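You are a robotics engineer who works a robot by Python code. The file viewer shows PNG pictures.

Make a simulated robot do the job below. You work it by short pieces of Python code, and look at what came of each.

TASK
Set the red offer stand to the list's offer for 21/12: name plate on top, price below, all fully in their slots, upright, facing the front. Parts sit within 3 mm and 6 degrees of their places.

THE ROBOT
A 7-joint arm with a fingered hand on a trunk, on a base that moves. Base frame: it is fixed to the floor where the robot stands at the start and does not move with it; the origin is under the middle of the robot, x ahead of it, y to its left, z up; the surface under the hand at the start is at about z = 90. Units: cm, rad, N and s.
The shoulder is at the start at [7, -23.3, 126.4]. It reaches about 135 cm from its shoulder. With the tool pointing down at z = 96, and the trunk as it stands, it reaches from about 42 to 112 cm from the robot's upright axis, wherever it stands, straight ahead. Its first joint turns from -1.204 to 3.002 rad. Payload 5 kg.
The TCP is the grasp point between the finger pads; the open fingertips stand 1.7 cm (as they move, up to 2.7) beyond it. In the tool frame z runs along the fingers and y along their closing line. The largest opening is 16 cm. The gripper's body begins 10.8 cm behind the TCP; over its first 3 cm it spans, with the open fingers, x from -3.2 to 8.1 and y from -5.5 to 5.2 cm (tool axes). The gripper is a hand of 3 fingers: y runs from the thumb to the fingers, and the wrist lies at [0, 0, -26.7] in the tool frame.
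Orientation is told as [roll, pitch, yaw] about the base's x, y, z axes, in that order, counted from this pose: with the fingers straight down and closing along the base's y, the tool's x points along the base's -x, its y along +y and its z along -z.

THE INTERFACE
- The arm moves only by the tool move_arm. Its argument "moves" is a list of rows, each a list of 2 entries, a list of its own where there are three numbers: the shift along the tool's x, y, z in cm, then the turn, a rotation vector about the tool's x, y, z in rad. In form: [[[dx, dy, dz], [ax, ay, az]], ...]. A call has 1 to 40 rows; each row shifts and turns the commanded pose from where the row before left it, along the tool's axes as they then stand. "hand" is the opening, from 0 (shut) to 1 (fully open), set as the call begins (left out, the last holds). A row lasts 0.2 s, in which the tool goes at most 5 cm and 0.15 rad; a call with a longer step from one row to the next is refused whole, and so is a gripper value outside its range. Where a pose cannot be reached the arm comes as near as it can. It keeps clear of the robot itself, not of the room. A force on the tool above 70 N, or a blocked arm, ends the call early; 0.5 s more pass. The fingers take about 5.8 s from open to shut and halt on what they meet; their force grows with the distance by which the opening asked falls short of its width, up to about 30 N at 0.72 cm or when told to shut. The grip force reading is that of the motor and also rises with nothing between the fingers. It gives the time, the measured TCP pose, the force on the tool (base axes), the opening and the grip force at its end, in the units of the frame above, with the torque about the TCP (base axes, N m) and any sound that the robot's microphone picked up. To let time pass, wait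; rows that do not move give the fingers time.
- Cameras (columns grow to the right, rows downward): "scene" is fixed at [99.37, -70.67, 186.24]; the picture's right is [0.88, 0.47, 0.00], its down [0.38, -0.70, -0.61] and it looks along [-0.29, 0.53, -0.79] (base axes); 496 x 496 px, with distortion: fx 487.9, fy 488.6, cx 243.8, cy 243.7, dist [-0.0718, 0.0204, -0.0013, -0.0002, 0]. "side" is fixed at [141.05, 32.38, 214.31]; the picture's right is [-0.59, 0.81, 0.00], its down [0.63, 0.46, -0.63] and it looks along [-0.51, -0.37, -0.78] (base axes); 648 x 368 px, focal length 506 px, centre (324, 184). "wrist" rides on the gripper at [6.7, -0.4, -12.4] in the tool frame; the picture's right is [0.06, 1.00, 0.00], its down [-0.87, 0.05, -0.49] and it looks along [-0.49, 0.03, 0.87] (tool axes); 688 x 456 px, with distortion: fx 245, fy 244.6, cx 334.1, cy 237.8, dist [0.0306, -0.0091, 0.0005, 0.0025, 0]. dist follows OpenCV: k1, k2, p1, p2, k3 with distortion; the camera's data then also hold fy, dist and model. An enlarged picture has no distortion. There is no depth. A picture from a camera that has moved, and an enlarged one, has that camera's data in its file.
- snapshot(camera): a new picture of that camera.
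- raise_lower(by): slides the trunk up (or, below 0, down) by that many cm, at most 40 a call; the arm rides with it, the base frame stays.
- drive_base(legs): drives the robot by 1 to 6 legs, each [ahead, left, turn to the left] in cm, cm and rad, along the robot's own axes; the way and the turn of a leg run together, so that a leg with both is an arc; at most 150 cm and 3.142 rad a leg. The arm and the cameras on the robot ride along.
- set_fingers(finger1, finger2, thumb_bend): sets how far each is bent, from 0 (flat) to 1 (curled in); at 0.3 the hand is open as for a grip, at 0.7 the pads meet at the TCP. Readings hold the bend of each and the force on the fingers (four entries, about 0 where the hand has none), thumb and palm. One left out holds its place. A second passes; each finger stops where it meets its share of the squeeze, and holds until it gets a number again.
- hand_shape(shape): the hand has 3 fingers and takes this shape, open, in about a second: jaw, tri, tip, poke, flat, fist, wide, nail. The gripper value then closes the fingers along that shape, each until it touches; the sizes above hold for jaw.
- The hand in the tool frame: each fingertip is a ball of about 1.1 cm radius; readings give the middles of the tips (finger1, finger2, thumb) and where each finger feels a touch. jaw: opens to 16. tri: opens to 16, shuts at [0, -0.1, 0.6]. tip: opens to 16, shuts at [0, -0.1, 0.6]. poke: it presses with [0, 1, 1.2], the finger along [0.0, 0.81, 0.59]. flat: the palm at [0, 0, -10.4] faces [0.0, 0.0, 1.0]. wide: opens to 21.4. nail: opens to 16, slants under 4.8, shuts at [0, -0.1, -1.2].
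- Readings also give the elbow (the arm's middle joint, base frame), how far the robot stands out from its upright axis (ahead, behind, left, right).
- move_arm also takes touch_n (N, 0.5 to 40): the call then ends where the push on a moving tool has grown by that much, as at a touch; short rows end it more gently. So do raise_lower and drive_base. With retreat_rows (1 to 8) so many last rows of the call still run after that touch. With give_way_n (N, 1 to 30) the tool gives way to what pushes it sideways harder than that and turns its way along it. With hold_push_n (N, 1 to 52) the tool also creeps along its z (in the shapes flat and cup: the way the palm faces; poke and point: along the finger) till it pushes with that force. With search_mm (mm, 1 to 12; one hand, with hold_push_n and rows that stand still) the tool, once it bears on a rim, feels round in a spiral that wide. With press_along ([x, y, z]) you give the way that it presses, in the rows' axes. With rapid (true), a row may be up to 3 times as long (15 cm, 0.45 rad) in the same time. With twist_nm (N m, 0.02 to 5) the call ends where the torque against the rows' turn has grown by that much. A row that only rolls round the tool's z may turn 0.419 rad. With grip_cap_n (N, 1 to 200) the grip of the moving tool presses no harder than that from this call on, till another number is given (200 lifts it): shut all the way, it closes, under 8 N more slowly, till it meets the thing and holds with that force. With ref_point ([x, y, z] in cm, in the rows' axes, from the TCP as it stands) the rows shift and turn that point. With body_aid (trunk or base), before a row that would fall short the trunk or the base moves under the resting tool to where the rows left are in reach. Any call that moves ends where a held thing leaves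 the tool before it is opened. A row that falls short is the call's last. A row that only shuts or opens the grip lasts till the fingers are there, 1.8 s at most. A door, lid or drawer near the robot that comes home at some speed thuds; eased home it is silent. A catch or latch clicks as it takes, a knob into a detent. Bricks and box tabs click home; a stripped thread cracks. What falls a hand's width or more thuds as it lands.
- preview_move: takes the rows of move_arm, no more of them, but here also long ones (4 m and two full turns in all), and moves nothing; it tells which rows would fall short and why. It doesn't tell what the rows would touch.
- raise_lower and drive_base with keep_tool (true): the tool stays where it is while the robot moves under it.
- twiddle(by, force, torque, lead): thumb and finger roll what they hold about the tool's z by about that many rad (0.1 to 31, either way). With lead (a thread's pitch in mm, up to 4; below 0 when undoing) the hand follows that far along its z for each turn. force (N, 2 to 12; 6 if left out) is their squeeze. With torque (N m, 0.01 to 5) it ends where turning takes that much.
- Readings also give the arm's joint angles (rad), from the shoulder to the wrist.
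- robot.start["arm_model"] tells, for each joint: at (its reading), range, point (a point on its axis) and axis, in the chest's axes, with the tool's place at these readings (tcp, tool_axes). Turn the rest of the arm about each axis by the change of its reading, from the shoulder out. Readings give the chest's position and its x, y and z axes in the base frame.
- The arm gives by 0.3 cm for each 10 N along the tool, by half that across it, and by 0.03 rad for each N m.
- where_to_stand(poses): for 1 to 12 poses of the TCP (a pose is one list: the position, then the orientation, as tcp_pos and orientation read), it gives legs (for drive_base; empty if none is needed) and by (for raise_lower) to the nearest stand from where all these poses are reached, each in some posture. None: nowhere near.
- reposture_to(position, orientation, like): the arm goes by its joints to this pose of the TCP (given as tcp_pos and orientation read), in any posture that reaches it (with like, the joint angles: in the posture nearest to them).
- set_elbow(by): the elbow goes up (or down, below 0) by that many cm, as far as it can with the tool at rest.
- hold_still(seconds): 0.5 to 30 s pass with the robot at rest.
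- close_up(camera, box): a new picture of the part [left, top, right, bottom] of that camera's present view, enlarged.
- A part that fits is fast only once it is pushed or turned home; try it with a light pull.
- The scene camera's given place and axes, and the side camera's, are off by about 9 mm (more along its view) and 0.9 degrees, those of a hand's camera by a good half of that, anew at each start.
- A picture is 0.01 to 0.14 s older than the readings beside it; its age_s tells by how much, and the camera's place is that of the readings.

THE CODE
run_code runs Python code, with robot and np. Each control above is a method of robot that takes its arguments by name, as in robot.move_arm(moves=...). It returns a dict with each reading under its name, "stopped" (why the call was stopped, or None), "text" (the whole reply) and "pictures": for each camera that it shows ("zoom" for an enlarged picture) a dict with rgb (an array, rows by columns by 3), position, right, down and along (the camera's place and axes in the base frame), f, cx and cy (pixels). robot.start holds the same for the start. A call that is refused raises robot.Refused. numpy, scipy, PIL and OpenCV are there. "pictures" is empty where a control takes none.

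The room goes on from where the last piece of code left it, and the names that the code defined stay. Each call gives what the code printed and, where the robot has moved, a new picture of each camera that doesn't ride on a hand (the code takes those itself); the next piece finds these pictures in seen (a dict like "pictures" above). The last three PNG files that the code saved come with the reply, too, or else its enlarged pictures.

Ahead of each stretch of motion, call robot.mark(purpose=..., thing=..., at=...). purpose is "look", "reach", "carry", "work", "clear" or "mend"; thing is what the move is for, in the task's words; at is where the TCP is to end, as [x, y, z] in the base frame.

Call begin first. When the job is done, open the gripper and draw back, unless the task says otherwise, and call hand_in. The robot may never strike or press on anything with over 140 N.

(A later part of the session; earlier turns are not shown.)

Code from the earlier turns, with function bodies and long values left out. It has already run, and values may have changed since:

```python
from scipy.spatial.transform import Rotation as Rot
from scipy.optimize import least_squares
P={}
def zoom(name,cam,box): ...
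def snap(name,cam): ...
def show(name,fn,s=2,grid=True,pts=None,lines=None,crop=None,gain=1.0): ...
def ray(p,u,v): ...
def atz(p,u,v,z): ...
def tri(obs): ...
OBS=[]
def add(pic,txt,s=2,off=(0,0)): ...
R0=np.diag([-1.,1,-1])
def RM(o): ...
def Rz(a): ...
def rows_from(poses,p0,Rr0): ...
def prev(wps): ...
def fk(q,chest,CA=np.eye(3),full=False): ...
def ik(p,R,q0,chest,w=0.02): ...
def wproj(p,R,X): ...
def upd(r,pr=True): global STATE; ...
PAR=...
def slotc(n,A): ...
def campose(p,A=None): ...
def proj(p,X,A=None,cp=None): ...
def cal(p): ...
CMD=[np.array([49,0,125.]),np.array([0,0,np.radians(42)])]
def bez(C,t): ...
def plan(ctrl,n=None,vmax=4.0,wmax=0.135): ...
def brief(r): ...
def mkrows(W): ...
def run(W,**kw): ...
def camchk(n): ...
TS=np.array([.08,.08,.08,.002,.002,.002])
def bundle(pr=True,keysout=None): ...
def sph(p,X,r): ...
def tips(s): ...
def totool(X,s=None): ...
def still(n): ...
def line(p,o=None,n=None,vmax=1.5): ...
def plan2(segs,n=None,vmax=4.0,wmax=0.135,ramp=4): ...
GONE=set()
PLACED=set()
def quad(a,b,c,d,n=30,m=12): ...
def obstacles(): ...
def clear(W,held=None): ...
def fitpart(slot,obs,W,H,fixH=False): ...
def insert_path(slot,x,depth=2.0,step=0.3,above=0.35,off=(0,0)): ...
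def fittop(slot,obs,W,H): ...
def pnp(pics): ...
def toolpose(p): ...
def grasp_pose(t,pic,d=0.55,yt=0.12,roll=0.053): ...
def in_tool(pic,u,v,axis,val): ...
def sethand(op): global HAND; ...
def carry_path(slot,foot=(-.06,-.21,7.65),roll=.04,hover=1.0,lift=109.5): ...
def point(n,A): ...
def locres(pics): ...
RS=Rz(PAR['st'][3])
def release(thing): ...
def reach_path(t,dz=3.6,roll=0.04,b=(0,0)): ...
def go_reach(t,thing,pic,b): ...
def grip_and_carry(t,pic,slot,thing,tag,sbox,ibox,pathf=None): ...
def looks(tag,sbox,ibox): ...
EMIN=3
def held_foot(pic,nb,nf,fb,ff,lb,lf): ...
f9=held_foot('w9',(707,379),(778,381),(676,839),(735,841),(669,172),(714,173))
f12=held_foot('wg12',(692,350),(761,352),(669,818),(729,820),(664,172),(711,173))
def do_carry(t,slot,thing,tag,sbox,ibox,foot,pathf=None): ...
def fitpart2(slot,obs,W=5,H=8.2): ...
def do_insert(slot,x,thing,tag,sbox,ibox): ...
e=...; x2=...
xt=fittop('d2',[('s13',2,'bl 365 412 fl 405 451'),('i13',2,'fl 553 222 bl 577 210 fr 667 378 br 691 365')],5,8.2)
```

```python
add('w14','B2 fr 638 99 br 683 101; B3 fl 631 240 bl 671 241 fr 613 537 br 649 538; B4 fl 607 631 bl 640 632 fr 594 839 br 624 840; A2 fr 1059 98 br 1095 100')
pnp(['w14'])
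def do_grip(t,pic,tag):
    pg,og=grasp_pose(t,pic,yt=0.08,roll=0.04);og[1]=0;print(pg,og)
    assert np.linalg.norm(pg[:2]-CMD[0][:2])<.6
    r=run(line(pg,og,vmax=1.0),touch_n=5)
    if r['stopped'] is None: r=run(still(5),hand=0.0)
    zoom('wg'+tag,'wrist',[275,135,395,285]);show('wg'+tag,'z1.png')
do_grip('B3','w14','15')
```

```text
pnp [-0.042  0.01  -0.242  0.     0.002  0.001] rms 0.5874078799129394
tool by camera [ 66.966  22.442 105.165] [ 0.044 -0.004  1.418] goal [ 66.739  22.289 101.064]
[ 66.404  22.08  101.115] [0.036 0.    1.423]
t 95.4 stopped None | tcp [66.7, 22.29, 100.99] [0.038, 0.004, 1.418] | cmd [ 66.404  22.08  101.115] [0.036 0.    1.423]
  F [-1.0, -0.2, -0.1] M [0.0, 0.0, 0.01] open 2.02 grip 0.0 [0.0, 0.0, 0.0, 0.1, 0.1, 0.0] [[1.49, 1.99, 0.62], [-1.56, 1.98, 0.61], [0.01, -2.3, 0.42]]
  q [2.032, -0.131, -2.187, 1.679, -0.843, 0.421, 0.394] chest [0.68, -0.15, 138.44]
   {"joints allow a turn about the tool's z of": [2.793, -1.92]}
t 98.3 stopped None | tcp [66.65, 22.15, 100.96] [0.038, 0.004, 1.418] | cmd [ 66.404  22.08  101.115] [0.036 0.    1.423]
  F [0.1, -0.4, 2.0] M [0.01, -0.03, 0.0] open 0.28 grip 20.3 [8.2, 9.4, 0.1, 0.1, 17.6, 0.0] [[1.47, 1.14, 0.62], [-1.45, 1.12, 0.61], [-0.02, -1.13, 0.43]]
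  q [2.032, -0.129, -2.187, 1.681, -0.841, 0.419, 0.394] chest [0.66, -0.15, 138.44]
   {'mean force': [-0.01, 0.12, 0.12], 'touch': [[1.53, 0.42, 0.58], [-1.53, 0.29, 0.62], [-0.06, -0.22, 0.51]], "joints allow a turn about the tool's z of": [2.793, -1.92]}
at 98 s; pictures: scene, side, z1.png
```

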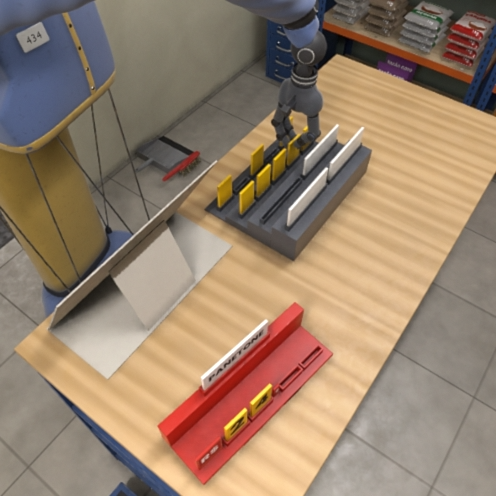

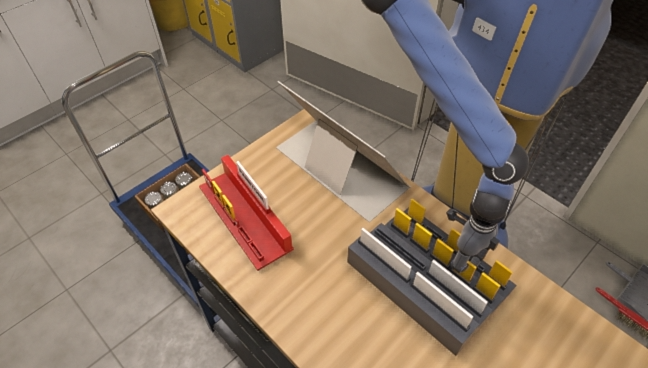

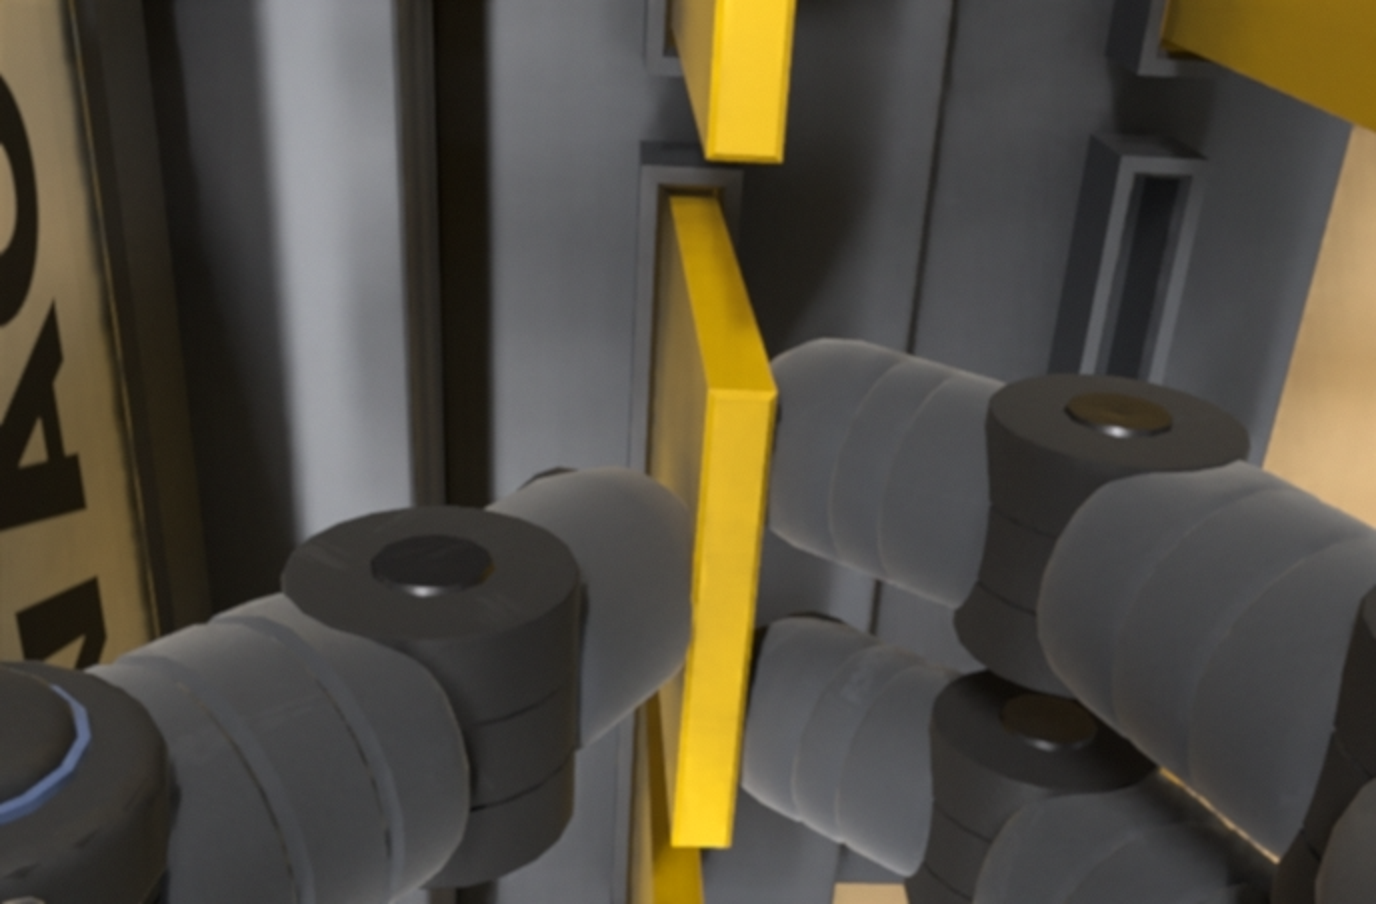

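```python
f15=held_foot('wg15',(707,389),(778,391),(671,846),(731,848),(669,196),(716,197))
do_carry('B3','d3','digit 7','15',[258,348,318,408],[196,197,286,252],f15,pathf=lambda s,foot:carry_path(s,foot=foot,lift=111.3))
```

```text
top [-0.095  0.121 -0.588] rot [ 0.053 -0.002  0.012] foot [-0.109 -0.311  7.601]
33 [ 90.931 -32.676 102.582] {'A2': 3.9, 'B2': 1.1, 'B4': 1.7, 'C1': 2.1, 'in d2': 3.0, 'in N': 1.9}
every row is in reach
fingertips at the last pose, as now bent (base frame): [[92.6, -31.6, 101.9], [91.5, -34.4, 101.9], [89.9, -32.3, 102.1]]
t 106.0 stopped None | tcp [90.89, -32.73, 102.6] [0.042, 0.0, -1.889] | cmd [ 90.931 -32.676 102.582] [ 0.04   0.    -1.888]
  F [-1.1, 1.0, -0.1] M [0.01, -0.01, -0.04] open 0.29 grip 19.7 [9.1, 9.2, 0.1, 0.0, 18.3, 0.1] [[1.47, 1.14, 0.62], [-1.45, 1.12, 0.61], [-0.02, -1.13, 0.43]]
  q [1.873, 0.611, -2.117, 1.415, -1.222, 0.255, 2.681] chest [0.79, -0.51, 138.41]
   {'touch': [[1.45, 0.39, 0.51], [-1.58, 0.24, 0.61], [0.0, -0.21, 0.48]], "joints allow a turn about the tool's z of": [0.349, -5.76]}
at 106 s; pictures: scene, side, z1.png, z2.png, z3.png
```

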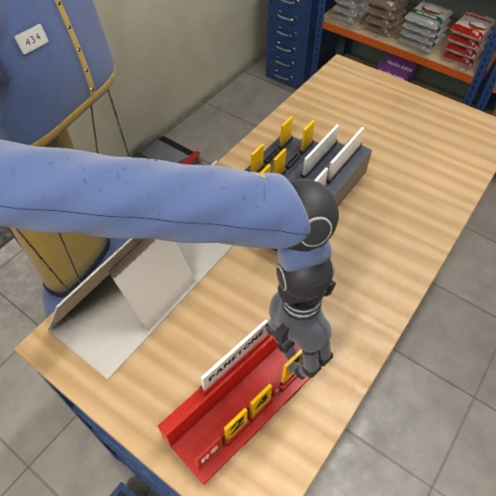

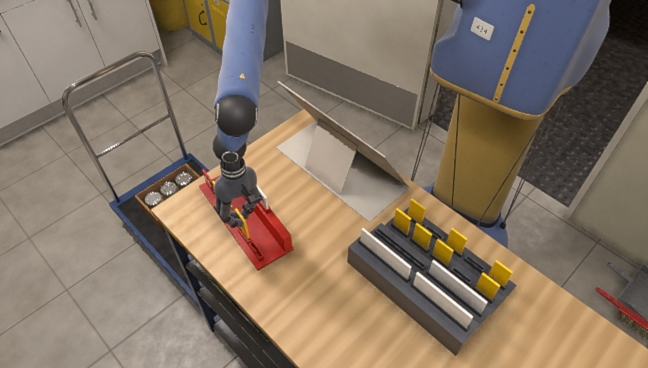

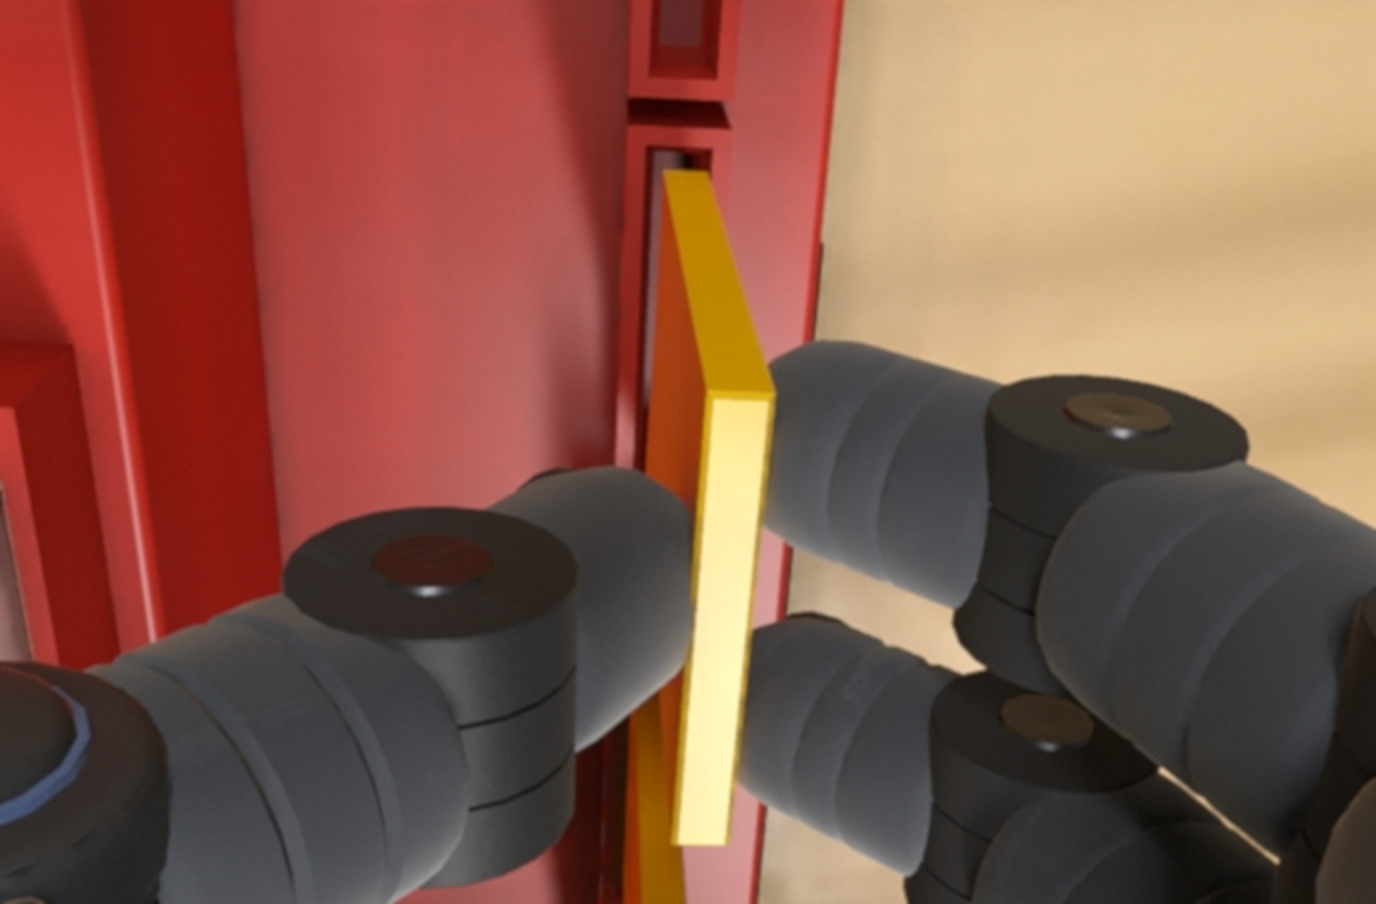

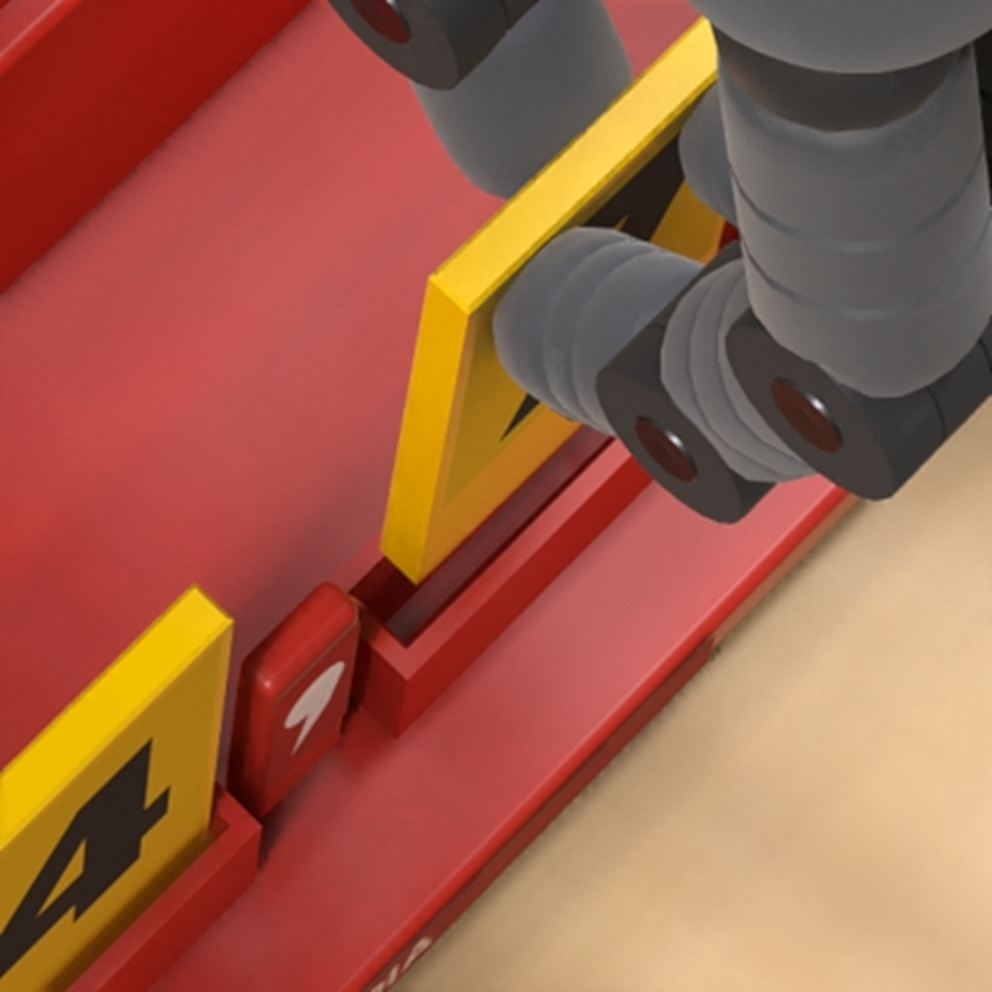

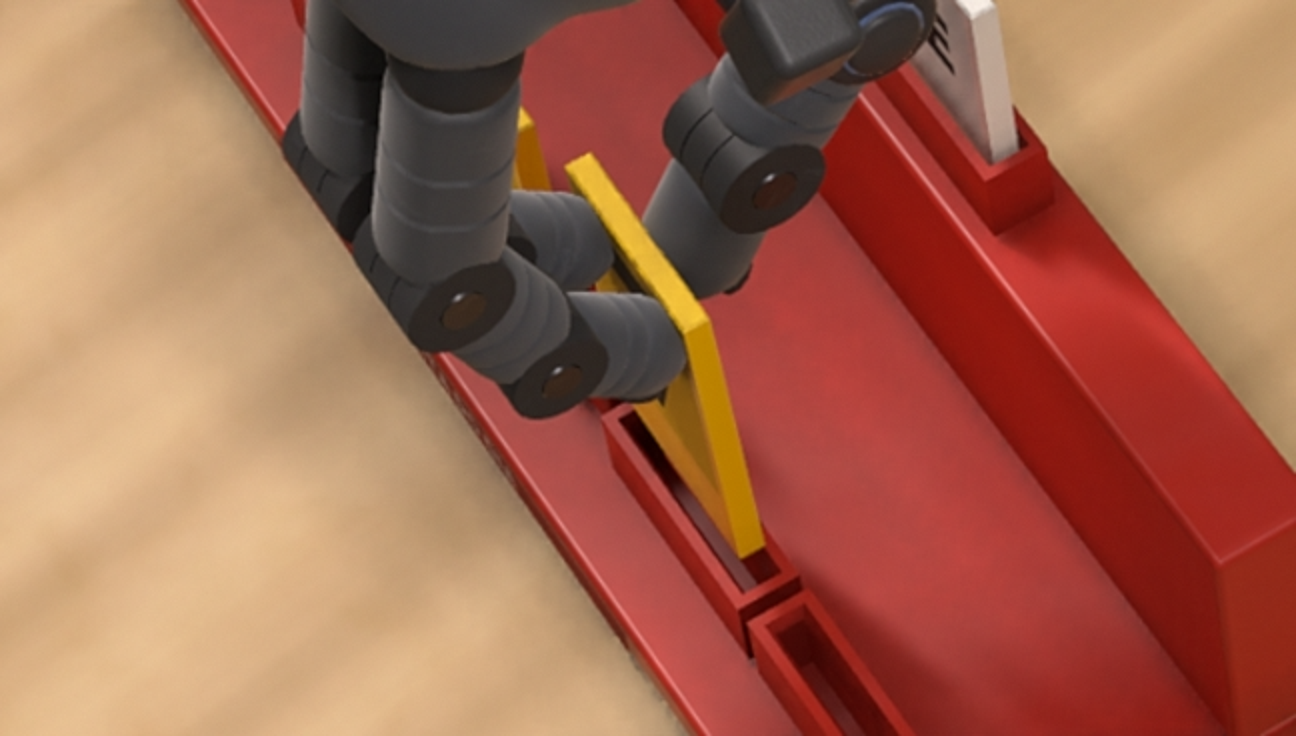

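```python
add('w15','d3 br 627 123 fr 732 128 brm 647 147 frm 713 150; d4 bl 628 97 fl 734 102 blm 649 76 flm 717 79; N fr 13 407 fr0 74 346')
add('s15','d3 fl 408 680 flm 406 648; d2 fr 261 824');add('i15','d3 fl 601 417 fr 737 606 br 799 574 flm 618 419 frm 744 592 brm 782 572; d4 fl 747 623 bl 809 590; N fr 984 182 br 1046 149')
x3,e=fitpart2('d3',[('w15',2,'br 706 390 fr 776 392 bl 670 844 fl 729 846 br0 663 169 fr0 707 170'),('s15',2,'bl 429 277 fl 469 315 fl0 416 586 bl0 381 550'),('i15',2,'fl 565 165 bl 589 152 fr 686 332 br 711 319 fr0 740 559 br0 765 546')])
if e<2.2 and np.abs(x3[:2]).max()<.4: r=do_insert('d3',x3,'digit 7','16',[258,348,318,408],[196,197,286,252])
```

```text
foot (front,along,up) [0.009 0.114 1.167] rot deg [ 0.377  0.639 -0.583] max res 1.5 sd [0.008 0.009 0.014 0.001 0.001 0.002] cam [ 0.003  0.021  0.045 -0.001  0.001 -0.     0.06   0.051 -0.074  0.201]
[[ 90.902 -32.734 101.764   0.04   -0.007  -1.878]
 [ 90.902 -32.734  99.364   0.04   -0.007  -1.878]]
t 109.2 stopped None | tcp [91.02, -32.61, 99.63] [0.035, -0.004, -1.881] | cmd [ 90.902 -32.734  99.364] [ 0.04  -0.007 -1.878]
  F [-0.4, -0.6, 6.0] M [-0.01, -0.01, 0.02] open 0.24 grip 20.0 [9.8, 9.4, 0.1, 0.0, 19.5, 0.0] [[1.46, 1.16, 0.6], [-1.45, 1.12, 0.61], [-0.02, -1.13, 0.43]]
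  q [1.841, 0.6, -2.135, 1.398, -1.192, 0.248, 2.67] chest [0.67, -0.65, 138.4]
   {'touch': [[1.55, 0.42, 0.46], [-1.46, 0.29, 0.52], [-0.02, -0.17, 0.52]], "joints allow a turn about the tool's z of": [0.349, -5.76]}
at 109 s; pictures: scene, side, z1.png, z2.png, z3.png
```

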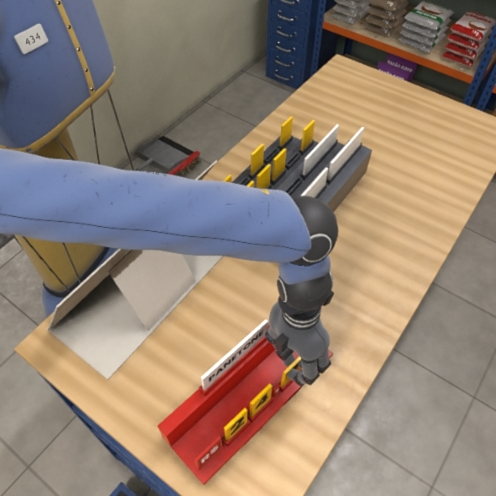

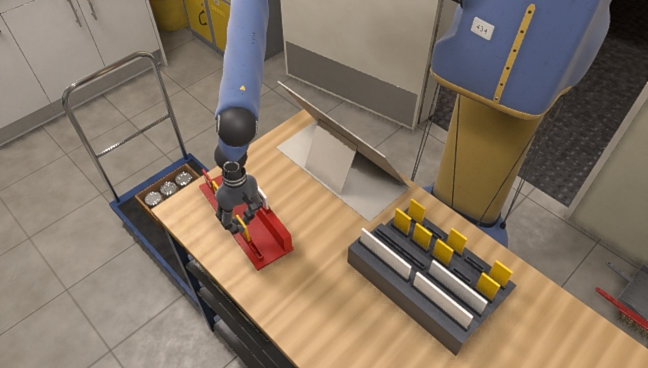

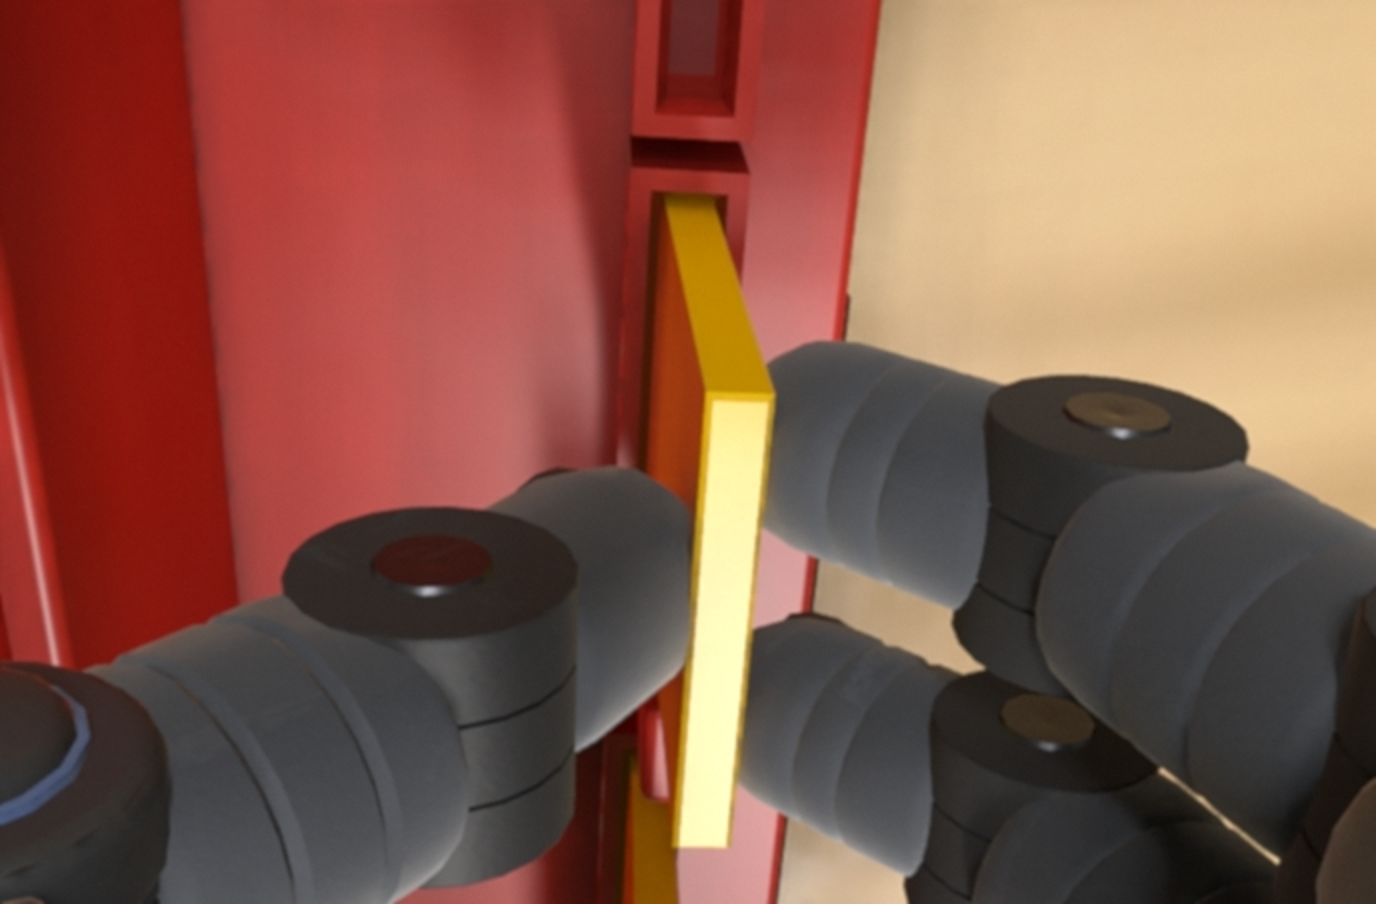

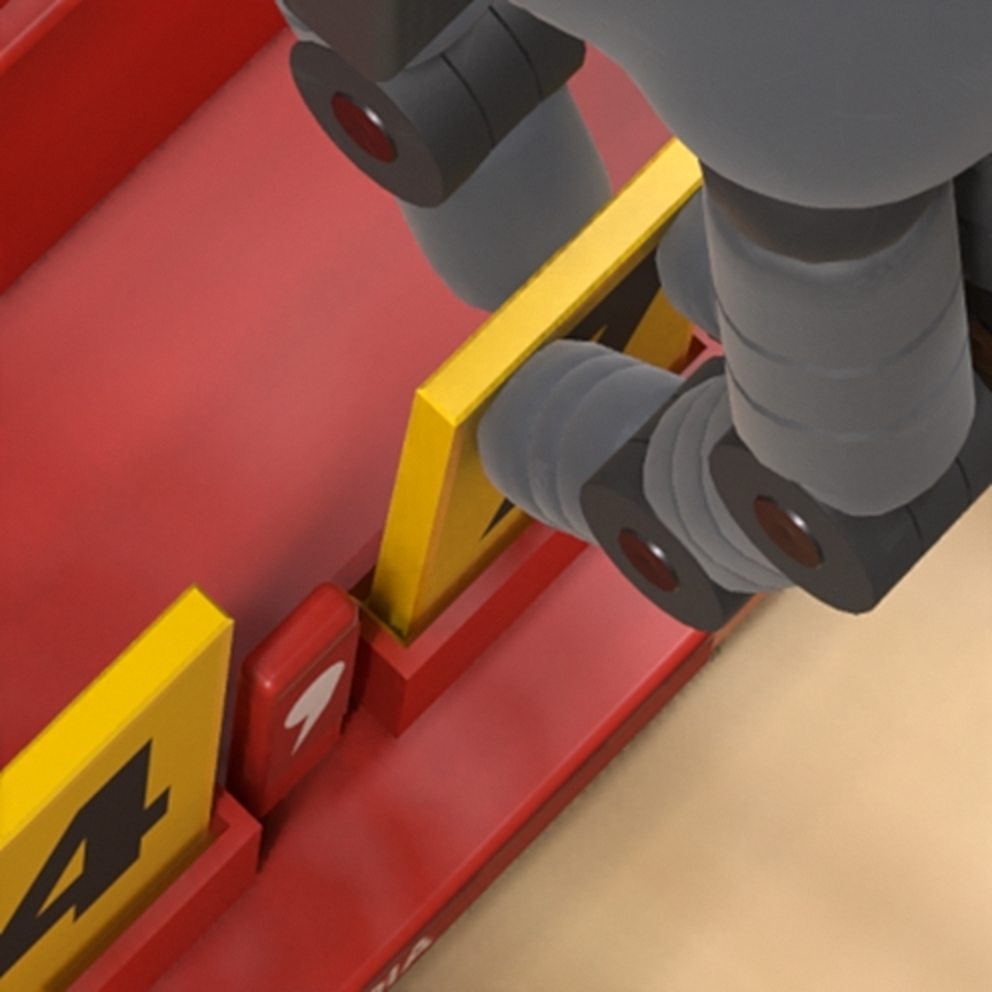

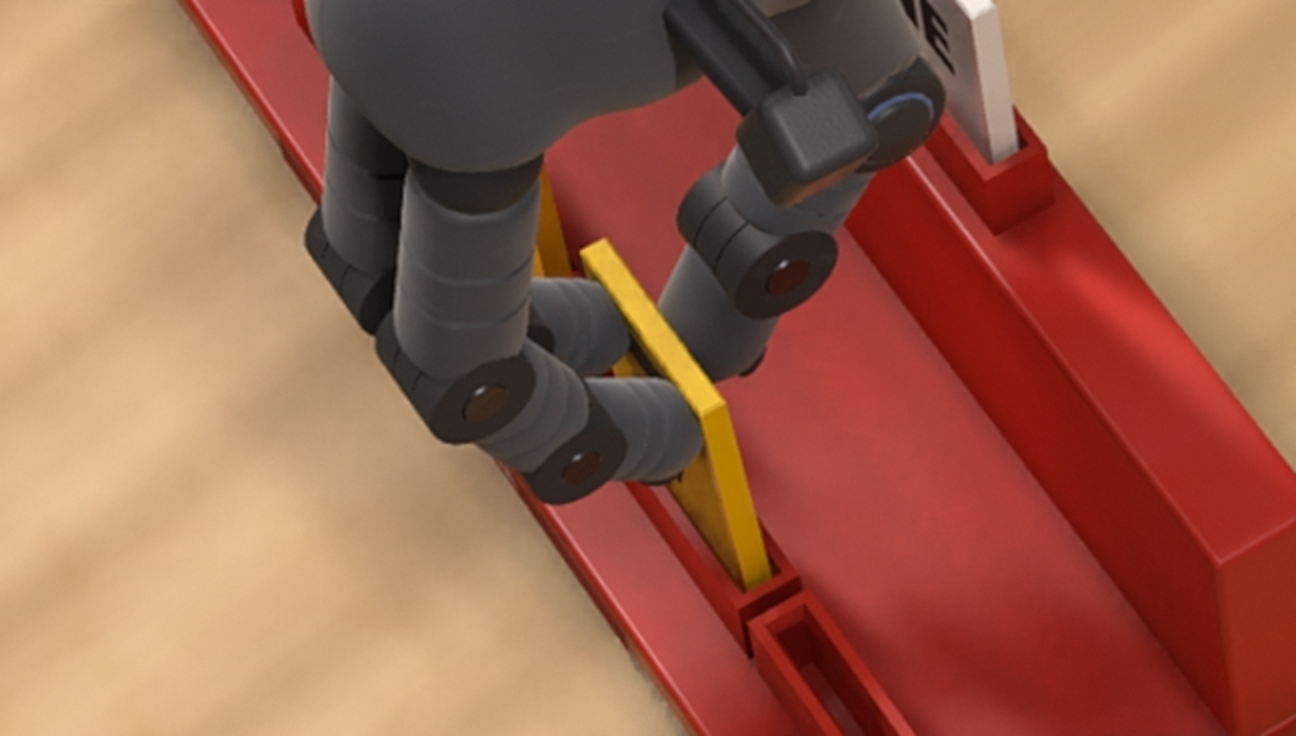

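```python
xt=fittop('d3',[('s16',2,'bl 416 389 fl 456 428'),('i16',2,'fl 581 251 bl 605 238 fr 700 416 br 725 403')],5,8.2)
tp,tR=toolpose(P['w2A'])
for a,b in[((263,435),(388,340)),((325,480),(452,350)),((352,522),(505,470))]:
    X,e=tri([(cal(P['s2']),a[0]/2,a[1]/2),(cal(P['siG']),b[0]/2,b[1]/2)]);print(tR.T@(X-tp),e)
for a,b in[((325,480),(388,340)),((263,435),(450,283)),((352,522),(435,460))]:
    X,e=tri([(cal(P['s2']),a[0]/2,a[1]/2),(cal(P['siG']),b[0]/2,b[1]/2)]);print(tR.T@(X-tp),e)
EAS,e=tri([(cal(P['scG']),711/2,266/2),(cal(P['siG']),458/2,108/2)]);print(EAS)
sethand(2.1);top=np.r_[PAR['A0'][:2],PAR['rz'][0]];sv=[CMD[0].copy(),CMD[1].copy()]
for roll,pitch in[(.04,0),(.03,.1),(.03,.14)]:
    o=np.array([roll,pitch,np.pi/2+PAR['A0'][2]]);pg=top-RM(o)@[0,.08,-.6];CMD[0]=pg+[0,0,12];CMD[1]=o
    print(roll,pitch,clear(np.array([np.r_[pg+[0,0,d],o] for d in np.linspace(12,0,13)])))
CMD[0],CMD[1]=sv
```

```text
d3 top middle [0.185 0.036 6.427] depth 1.77 tilt,yaw deg [ 0.239 -0.172] res [ 0.3  0.6 -0.1 -0.5 -0.4  0.   0.5 -0.3 -0.2  0.4  0.3 -0.2  0.2 -0.1]
[  8.726  -0.407 -15.218] [np.float64(0.6829676155293364), np.float64(0.6829676155293136)]
[  7.939  -0.562 -14.614] [np.float64(0.2582042261154812), np.float64(0.2582042261154521)]
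[  6.663  -0.446 -12.596] [np.float64(0.24326706653322244), np.float64(0.24326706653322655)]
[  8.595  -1.178 -15.137] [np.float64(0.0008235736926923801), np.float64(0.0008235736926787062)]
[  8.553   0.246 -15.424] [np.float64(0.020003973189005757), np.float64(0.0200039731890123)]
[  7.381  -1.125 -13.171] [np.float64(0.05020514185611526), np.float64(0.050205141856120315)]
[ 61.345  -7.467 116.598]
0.04 0 {'easel': 0.9, 'A0': 0.6, 'B0': 0.7, 'B1': 3.5}
0.03 0.1 {'easel': 2.2, 'A0': 0.6, 'B0': 0.8, 'B1': 3.2}
0.03 0.14 {'easel': 2.7, 'A0': 0.6, 'B0': 0.8, 'B1': 3.0}
at 109 s; pictures: none, as the robot has not moved
```

```python
PIT=0.12
r=release('digit 7');PLACED.add('d3')
if r['stopped'] is None:
    sethand(2.1);x,y,z=CMD[0];ys=CMD[1][2];yr=np.pi/2+PAR['A0'][2]+.005;oe=[.035,PIT,yr]
    g=top-RM(oe)@[0,.08,-.6]+[-.3,-.1,.12]
    W=plan2([[[x,y,116,0,0,ys],[90,-8,116,0,0,ys+1.0],[80,20,116,0,0,yr-.6],[g[0],14,117,*oe],[g[0],g[1]+1,112,*oe],[g[0],g[1],g[2]+4.2,*oe]]],wmax=.14,vmax=4.3)
    cl=clear(W);print(len(W),cl);pv=robot.preview_move(moves=mkrows(W));print(pv['text'])
    if 'every row' in pv['text'] and len(W)<=40 and cl.get('easel',9)>2 and min(cl.values())>1:
        robot.mark(purpose='reach',thing='digit 5',at=g.tolist())
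        r=run(W,hand=0.125)
        zoom('w17','wrist',[230,120,470,320]);show('w17','z1.png',pts=[proj(P['w17'],point('A0.'+k,PAR)) for k in['bl','fl','br','fr']])
        zoom('s17','scene',[170,70,310,220]);show('s17','z2.png');zoom('i17','side',[350,130,500,230]);show('i17','z3.png')
```

```text
t 111.8 stopped None | tcp [92.14, -33.04, 107.06] [0.002, -0.002, -1.878] | cmd [ 92.042 -33.109 107.164] [ 0.    -0.007 -1.878]
  F [0.2, 0.5, -0.4] M [0.01, -0.04, -0.05] open 1.35 grip 0.1 [0.0, 0.1, 0.0, 0.1, 0.0, 0.0] [[1.5, 1.78, 0.54], [-1.49, 1.71, 0.54], [0.0, -1.82, 0.53]]
  q [1.911, 0.576, -2.121, 1.332, -1.288, 0.349, 2.608] chest [0.79, -0.49, 138.44]
   {"joints allow a turn about the tool's z of": [0.349, -5.76]}
29 {'easel': 3.9, 'A0': 2.3, 'B0': 3.7}
every row is in reach
fingertips at the last pose, as now bent (base frame): [[54.7, 1.4, 102.9], [55.2, 4.3, 102.5], [58.5, 2.3, 102.7]]
t 118.2 stopped None | tcp [56.51, 2.64, 103.24] [0.038, 0.121, 1.416] | cmd [ 56.528   2.452 103.345] [0.035 0.12  1.425]
  F [1.1, 0.2, 0.5] M [0.01, -0.02, 0.03] open 2.02 grip 0.2 [0.1, 0.1, 0.0, 0.0, 0.0, 0.0] [[1.52, 2.11, 0.59], [-1.52, 2.09, 0.63], [-0.01, -2.23, 0.46]]
  q [2.128, 0.117, -2.201, 2.107, -0.93, 0.307, 0.452] chest [0.57, -0.07, 138.4]
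   {"joints allow a turn about the tool's z of": [2.618, -3.491]}
at 118 s; pictures: scene, side, z1.png, z2.png, z3.png
```

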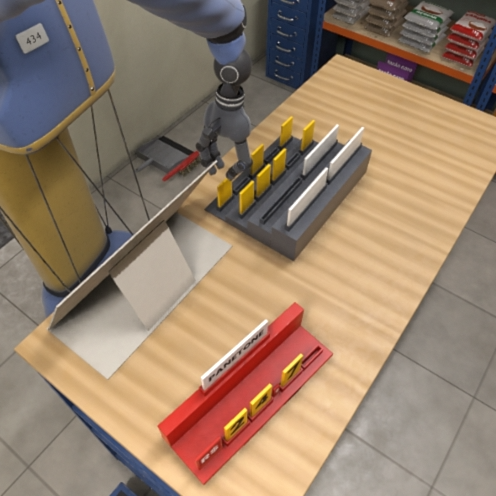

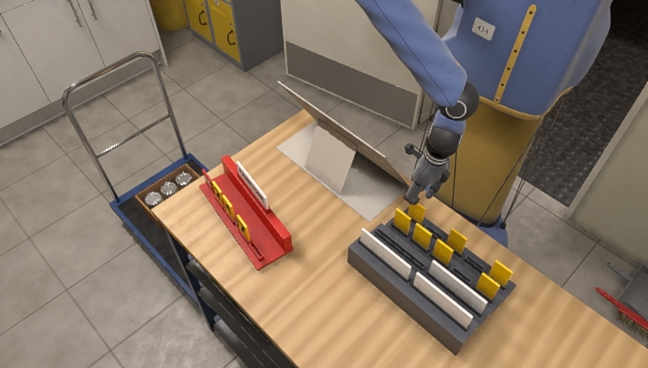

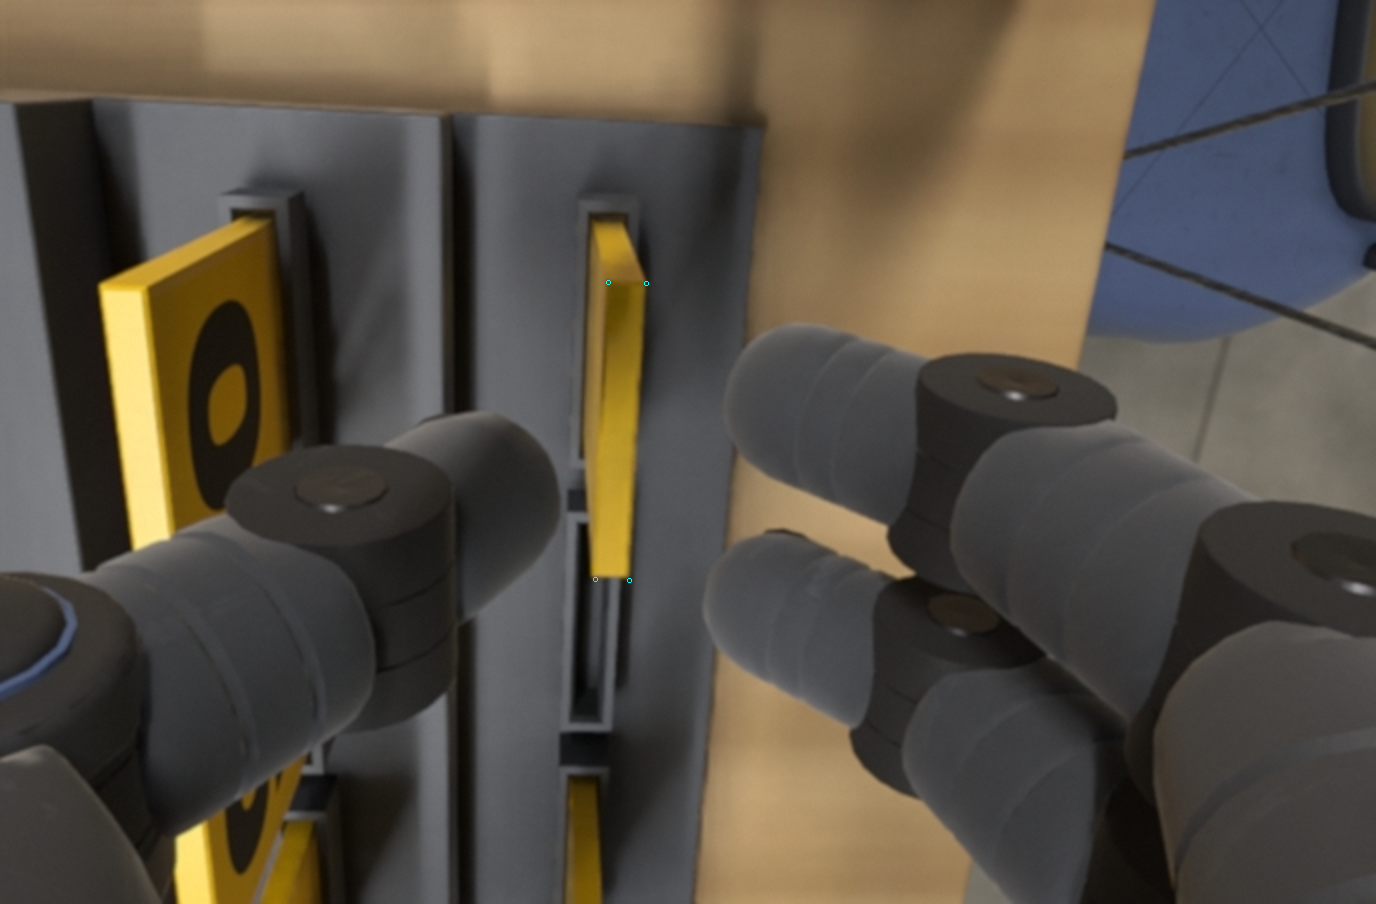

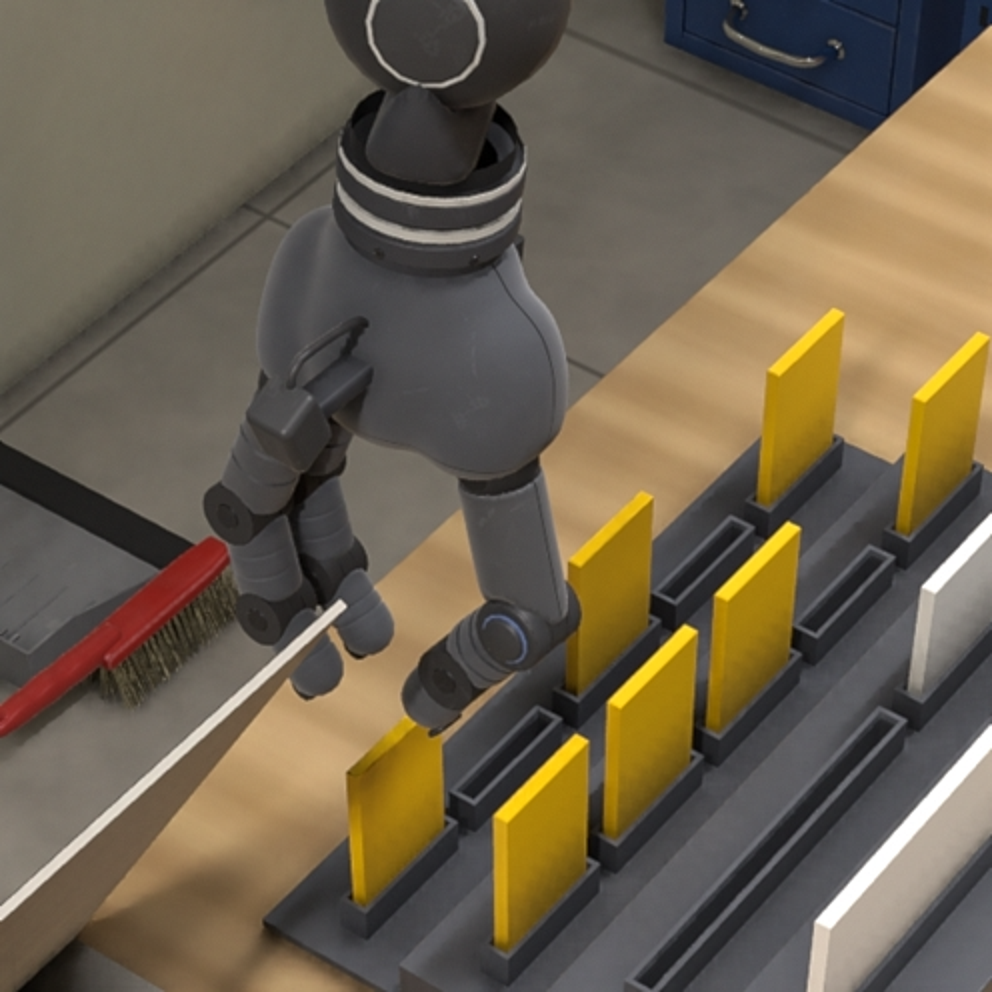

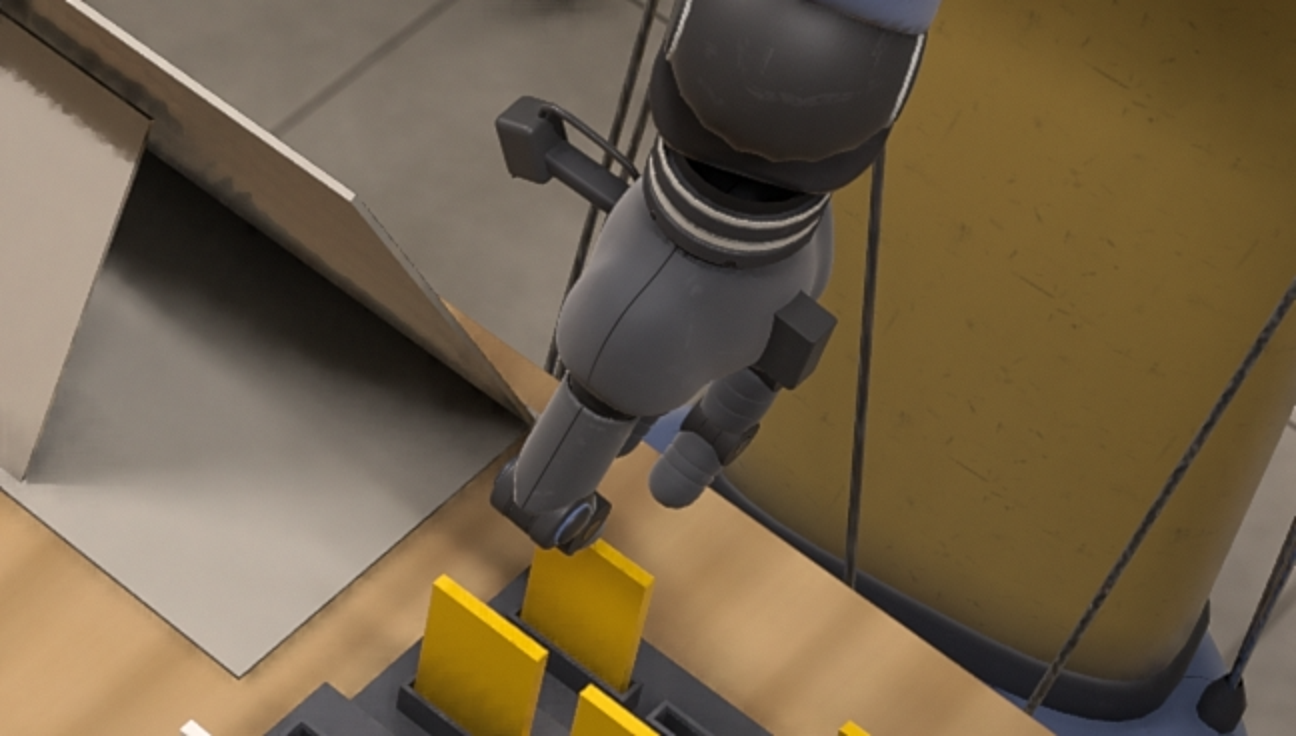

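```python
add('w17','A0 fl 607 281 bl 646 282 fr 593 576 br 629 577; B0 fl 99 285 bl 147 287; sB0 fl 219 195')
pnp(['w17'])
tp,tR=toolpose(P['w17']);Rg=RM([.04,PIT,np.pi/2+PAR['A0'][2]]);pgoal=top-Rg@[0,.08,-.62]
pg=CMD[0]+pgoal-tp;og=Rot.from_matrix(Rg@tR.T@RM(CMD[1])@R0.T).as_euler('xyz');print(tp,pgoal,pg,og)
W=line(pg,og,vmax=1.0);print(clear(W))
r=run(W,touch_n=5)
if r['stopped'] is None: r=run(still(5),hand=0.0)
zoom('wg18','wrist',[275,135,395,285]);show('wg18','z1.png')
```

```text
pnp [ 0.017  0.014 -0.06  -0.001 -0.     0.   ] rms 0.42745380560784113
[ 56.704   2.575 103.267] [56.823  2.55  99.005] [56.647  2.427 99.084] [0.037 0.121 1.426]
{'easel': 2.4, 'A0': 0.5, 'B0': 0.9, 'B1': 3.2}
t 121.3 stopped None | tcp [56.82, 2.53, 98.97] [0.038, 0.121, 1.416] | cmd [56.647  2.427 99.084] [0.037 0.121 1.426]
  F [0.1, -0.2, 0.1] M [0.02, 0.02, -0.01] open 2.02 grip 0.1 [0.1, 0.0, 0.0, 0.0, 0.1, 0.1] [[1.52, 2.11, 0.59], [-1.52, 2.09, 0.63], [-0.01, -2.23, 0.46]]
  q [2.066, 0.096, -2.239, 2.086, -0.911, 0.244, 0.447] chest [0.6, -0.05, 138.44]
   {"joints allow a turn about the tool's z of": [2.618, -3.491]}
t 123.3 stopped None | tcp [56.82, 2.54, 98.98] [0.038, 0.121, 1.416] | cmd [56.647  2.427 99.084] [0.037 0.121 1.426]
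  F [0.1, 0.3, 0.0] M [0.01, 0.04, -0.02] open 0.23 grip 20.4 [9.8, 9.3, 0.1, 0.0, 18.5, 0.0] [[1.47, 1.05, 0.55], [-1.5, 1.16, 0.55], [0.04, -1.21, 0.46]]
  q [2.066, 0.096, -2.239, 2.086, -0.911, 0.244, 0.447] chest [0.6, -0.05, 138.44]
   {'mean force': [-0.34, 0.07, 0.24], 'touch': [[1.52, 0.34, 0.55], [-1.46, 0.27, 0.6], [0.06, -0.28, 0.38]], "joints allow a turn about the tool's z of": [2.618, -3.491]}
at 123 s; pictures: scene, side, z1.png
```

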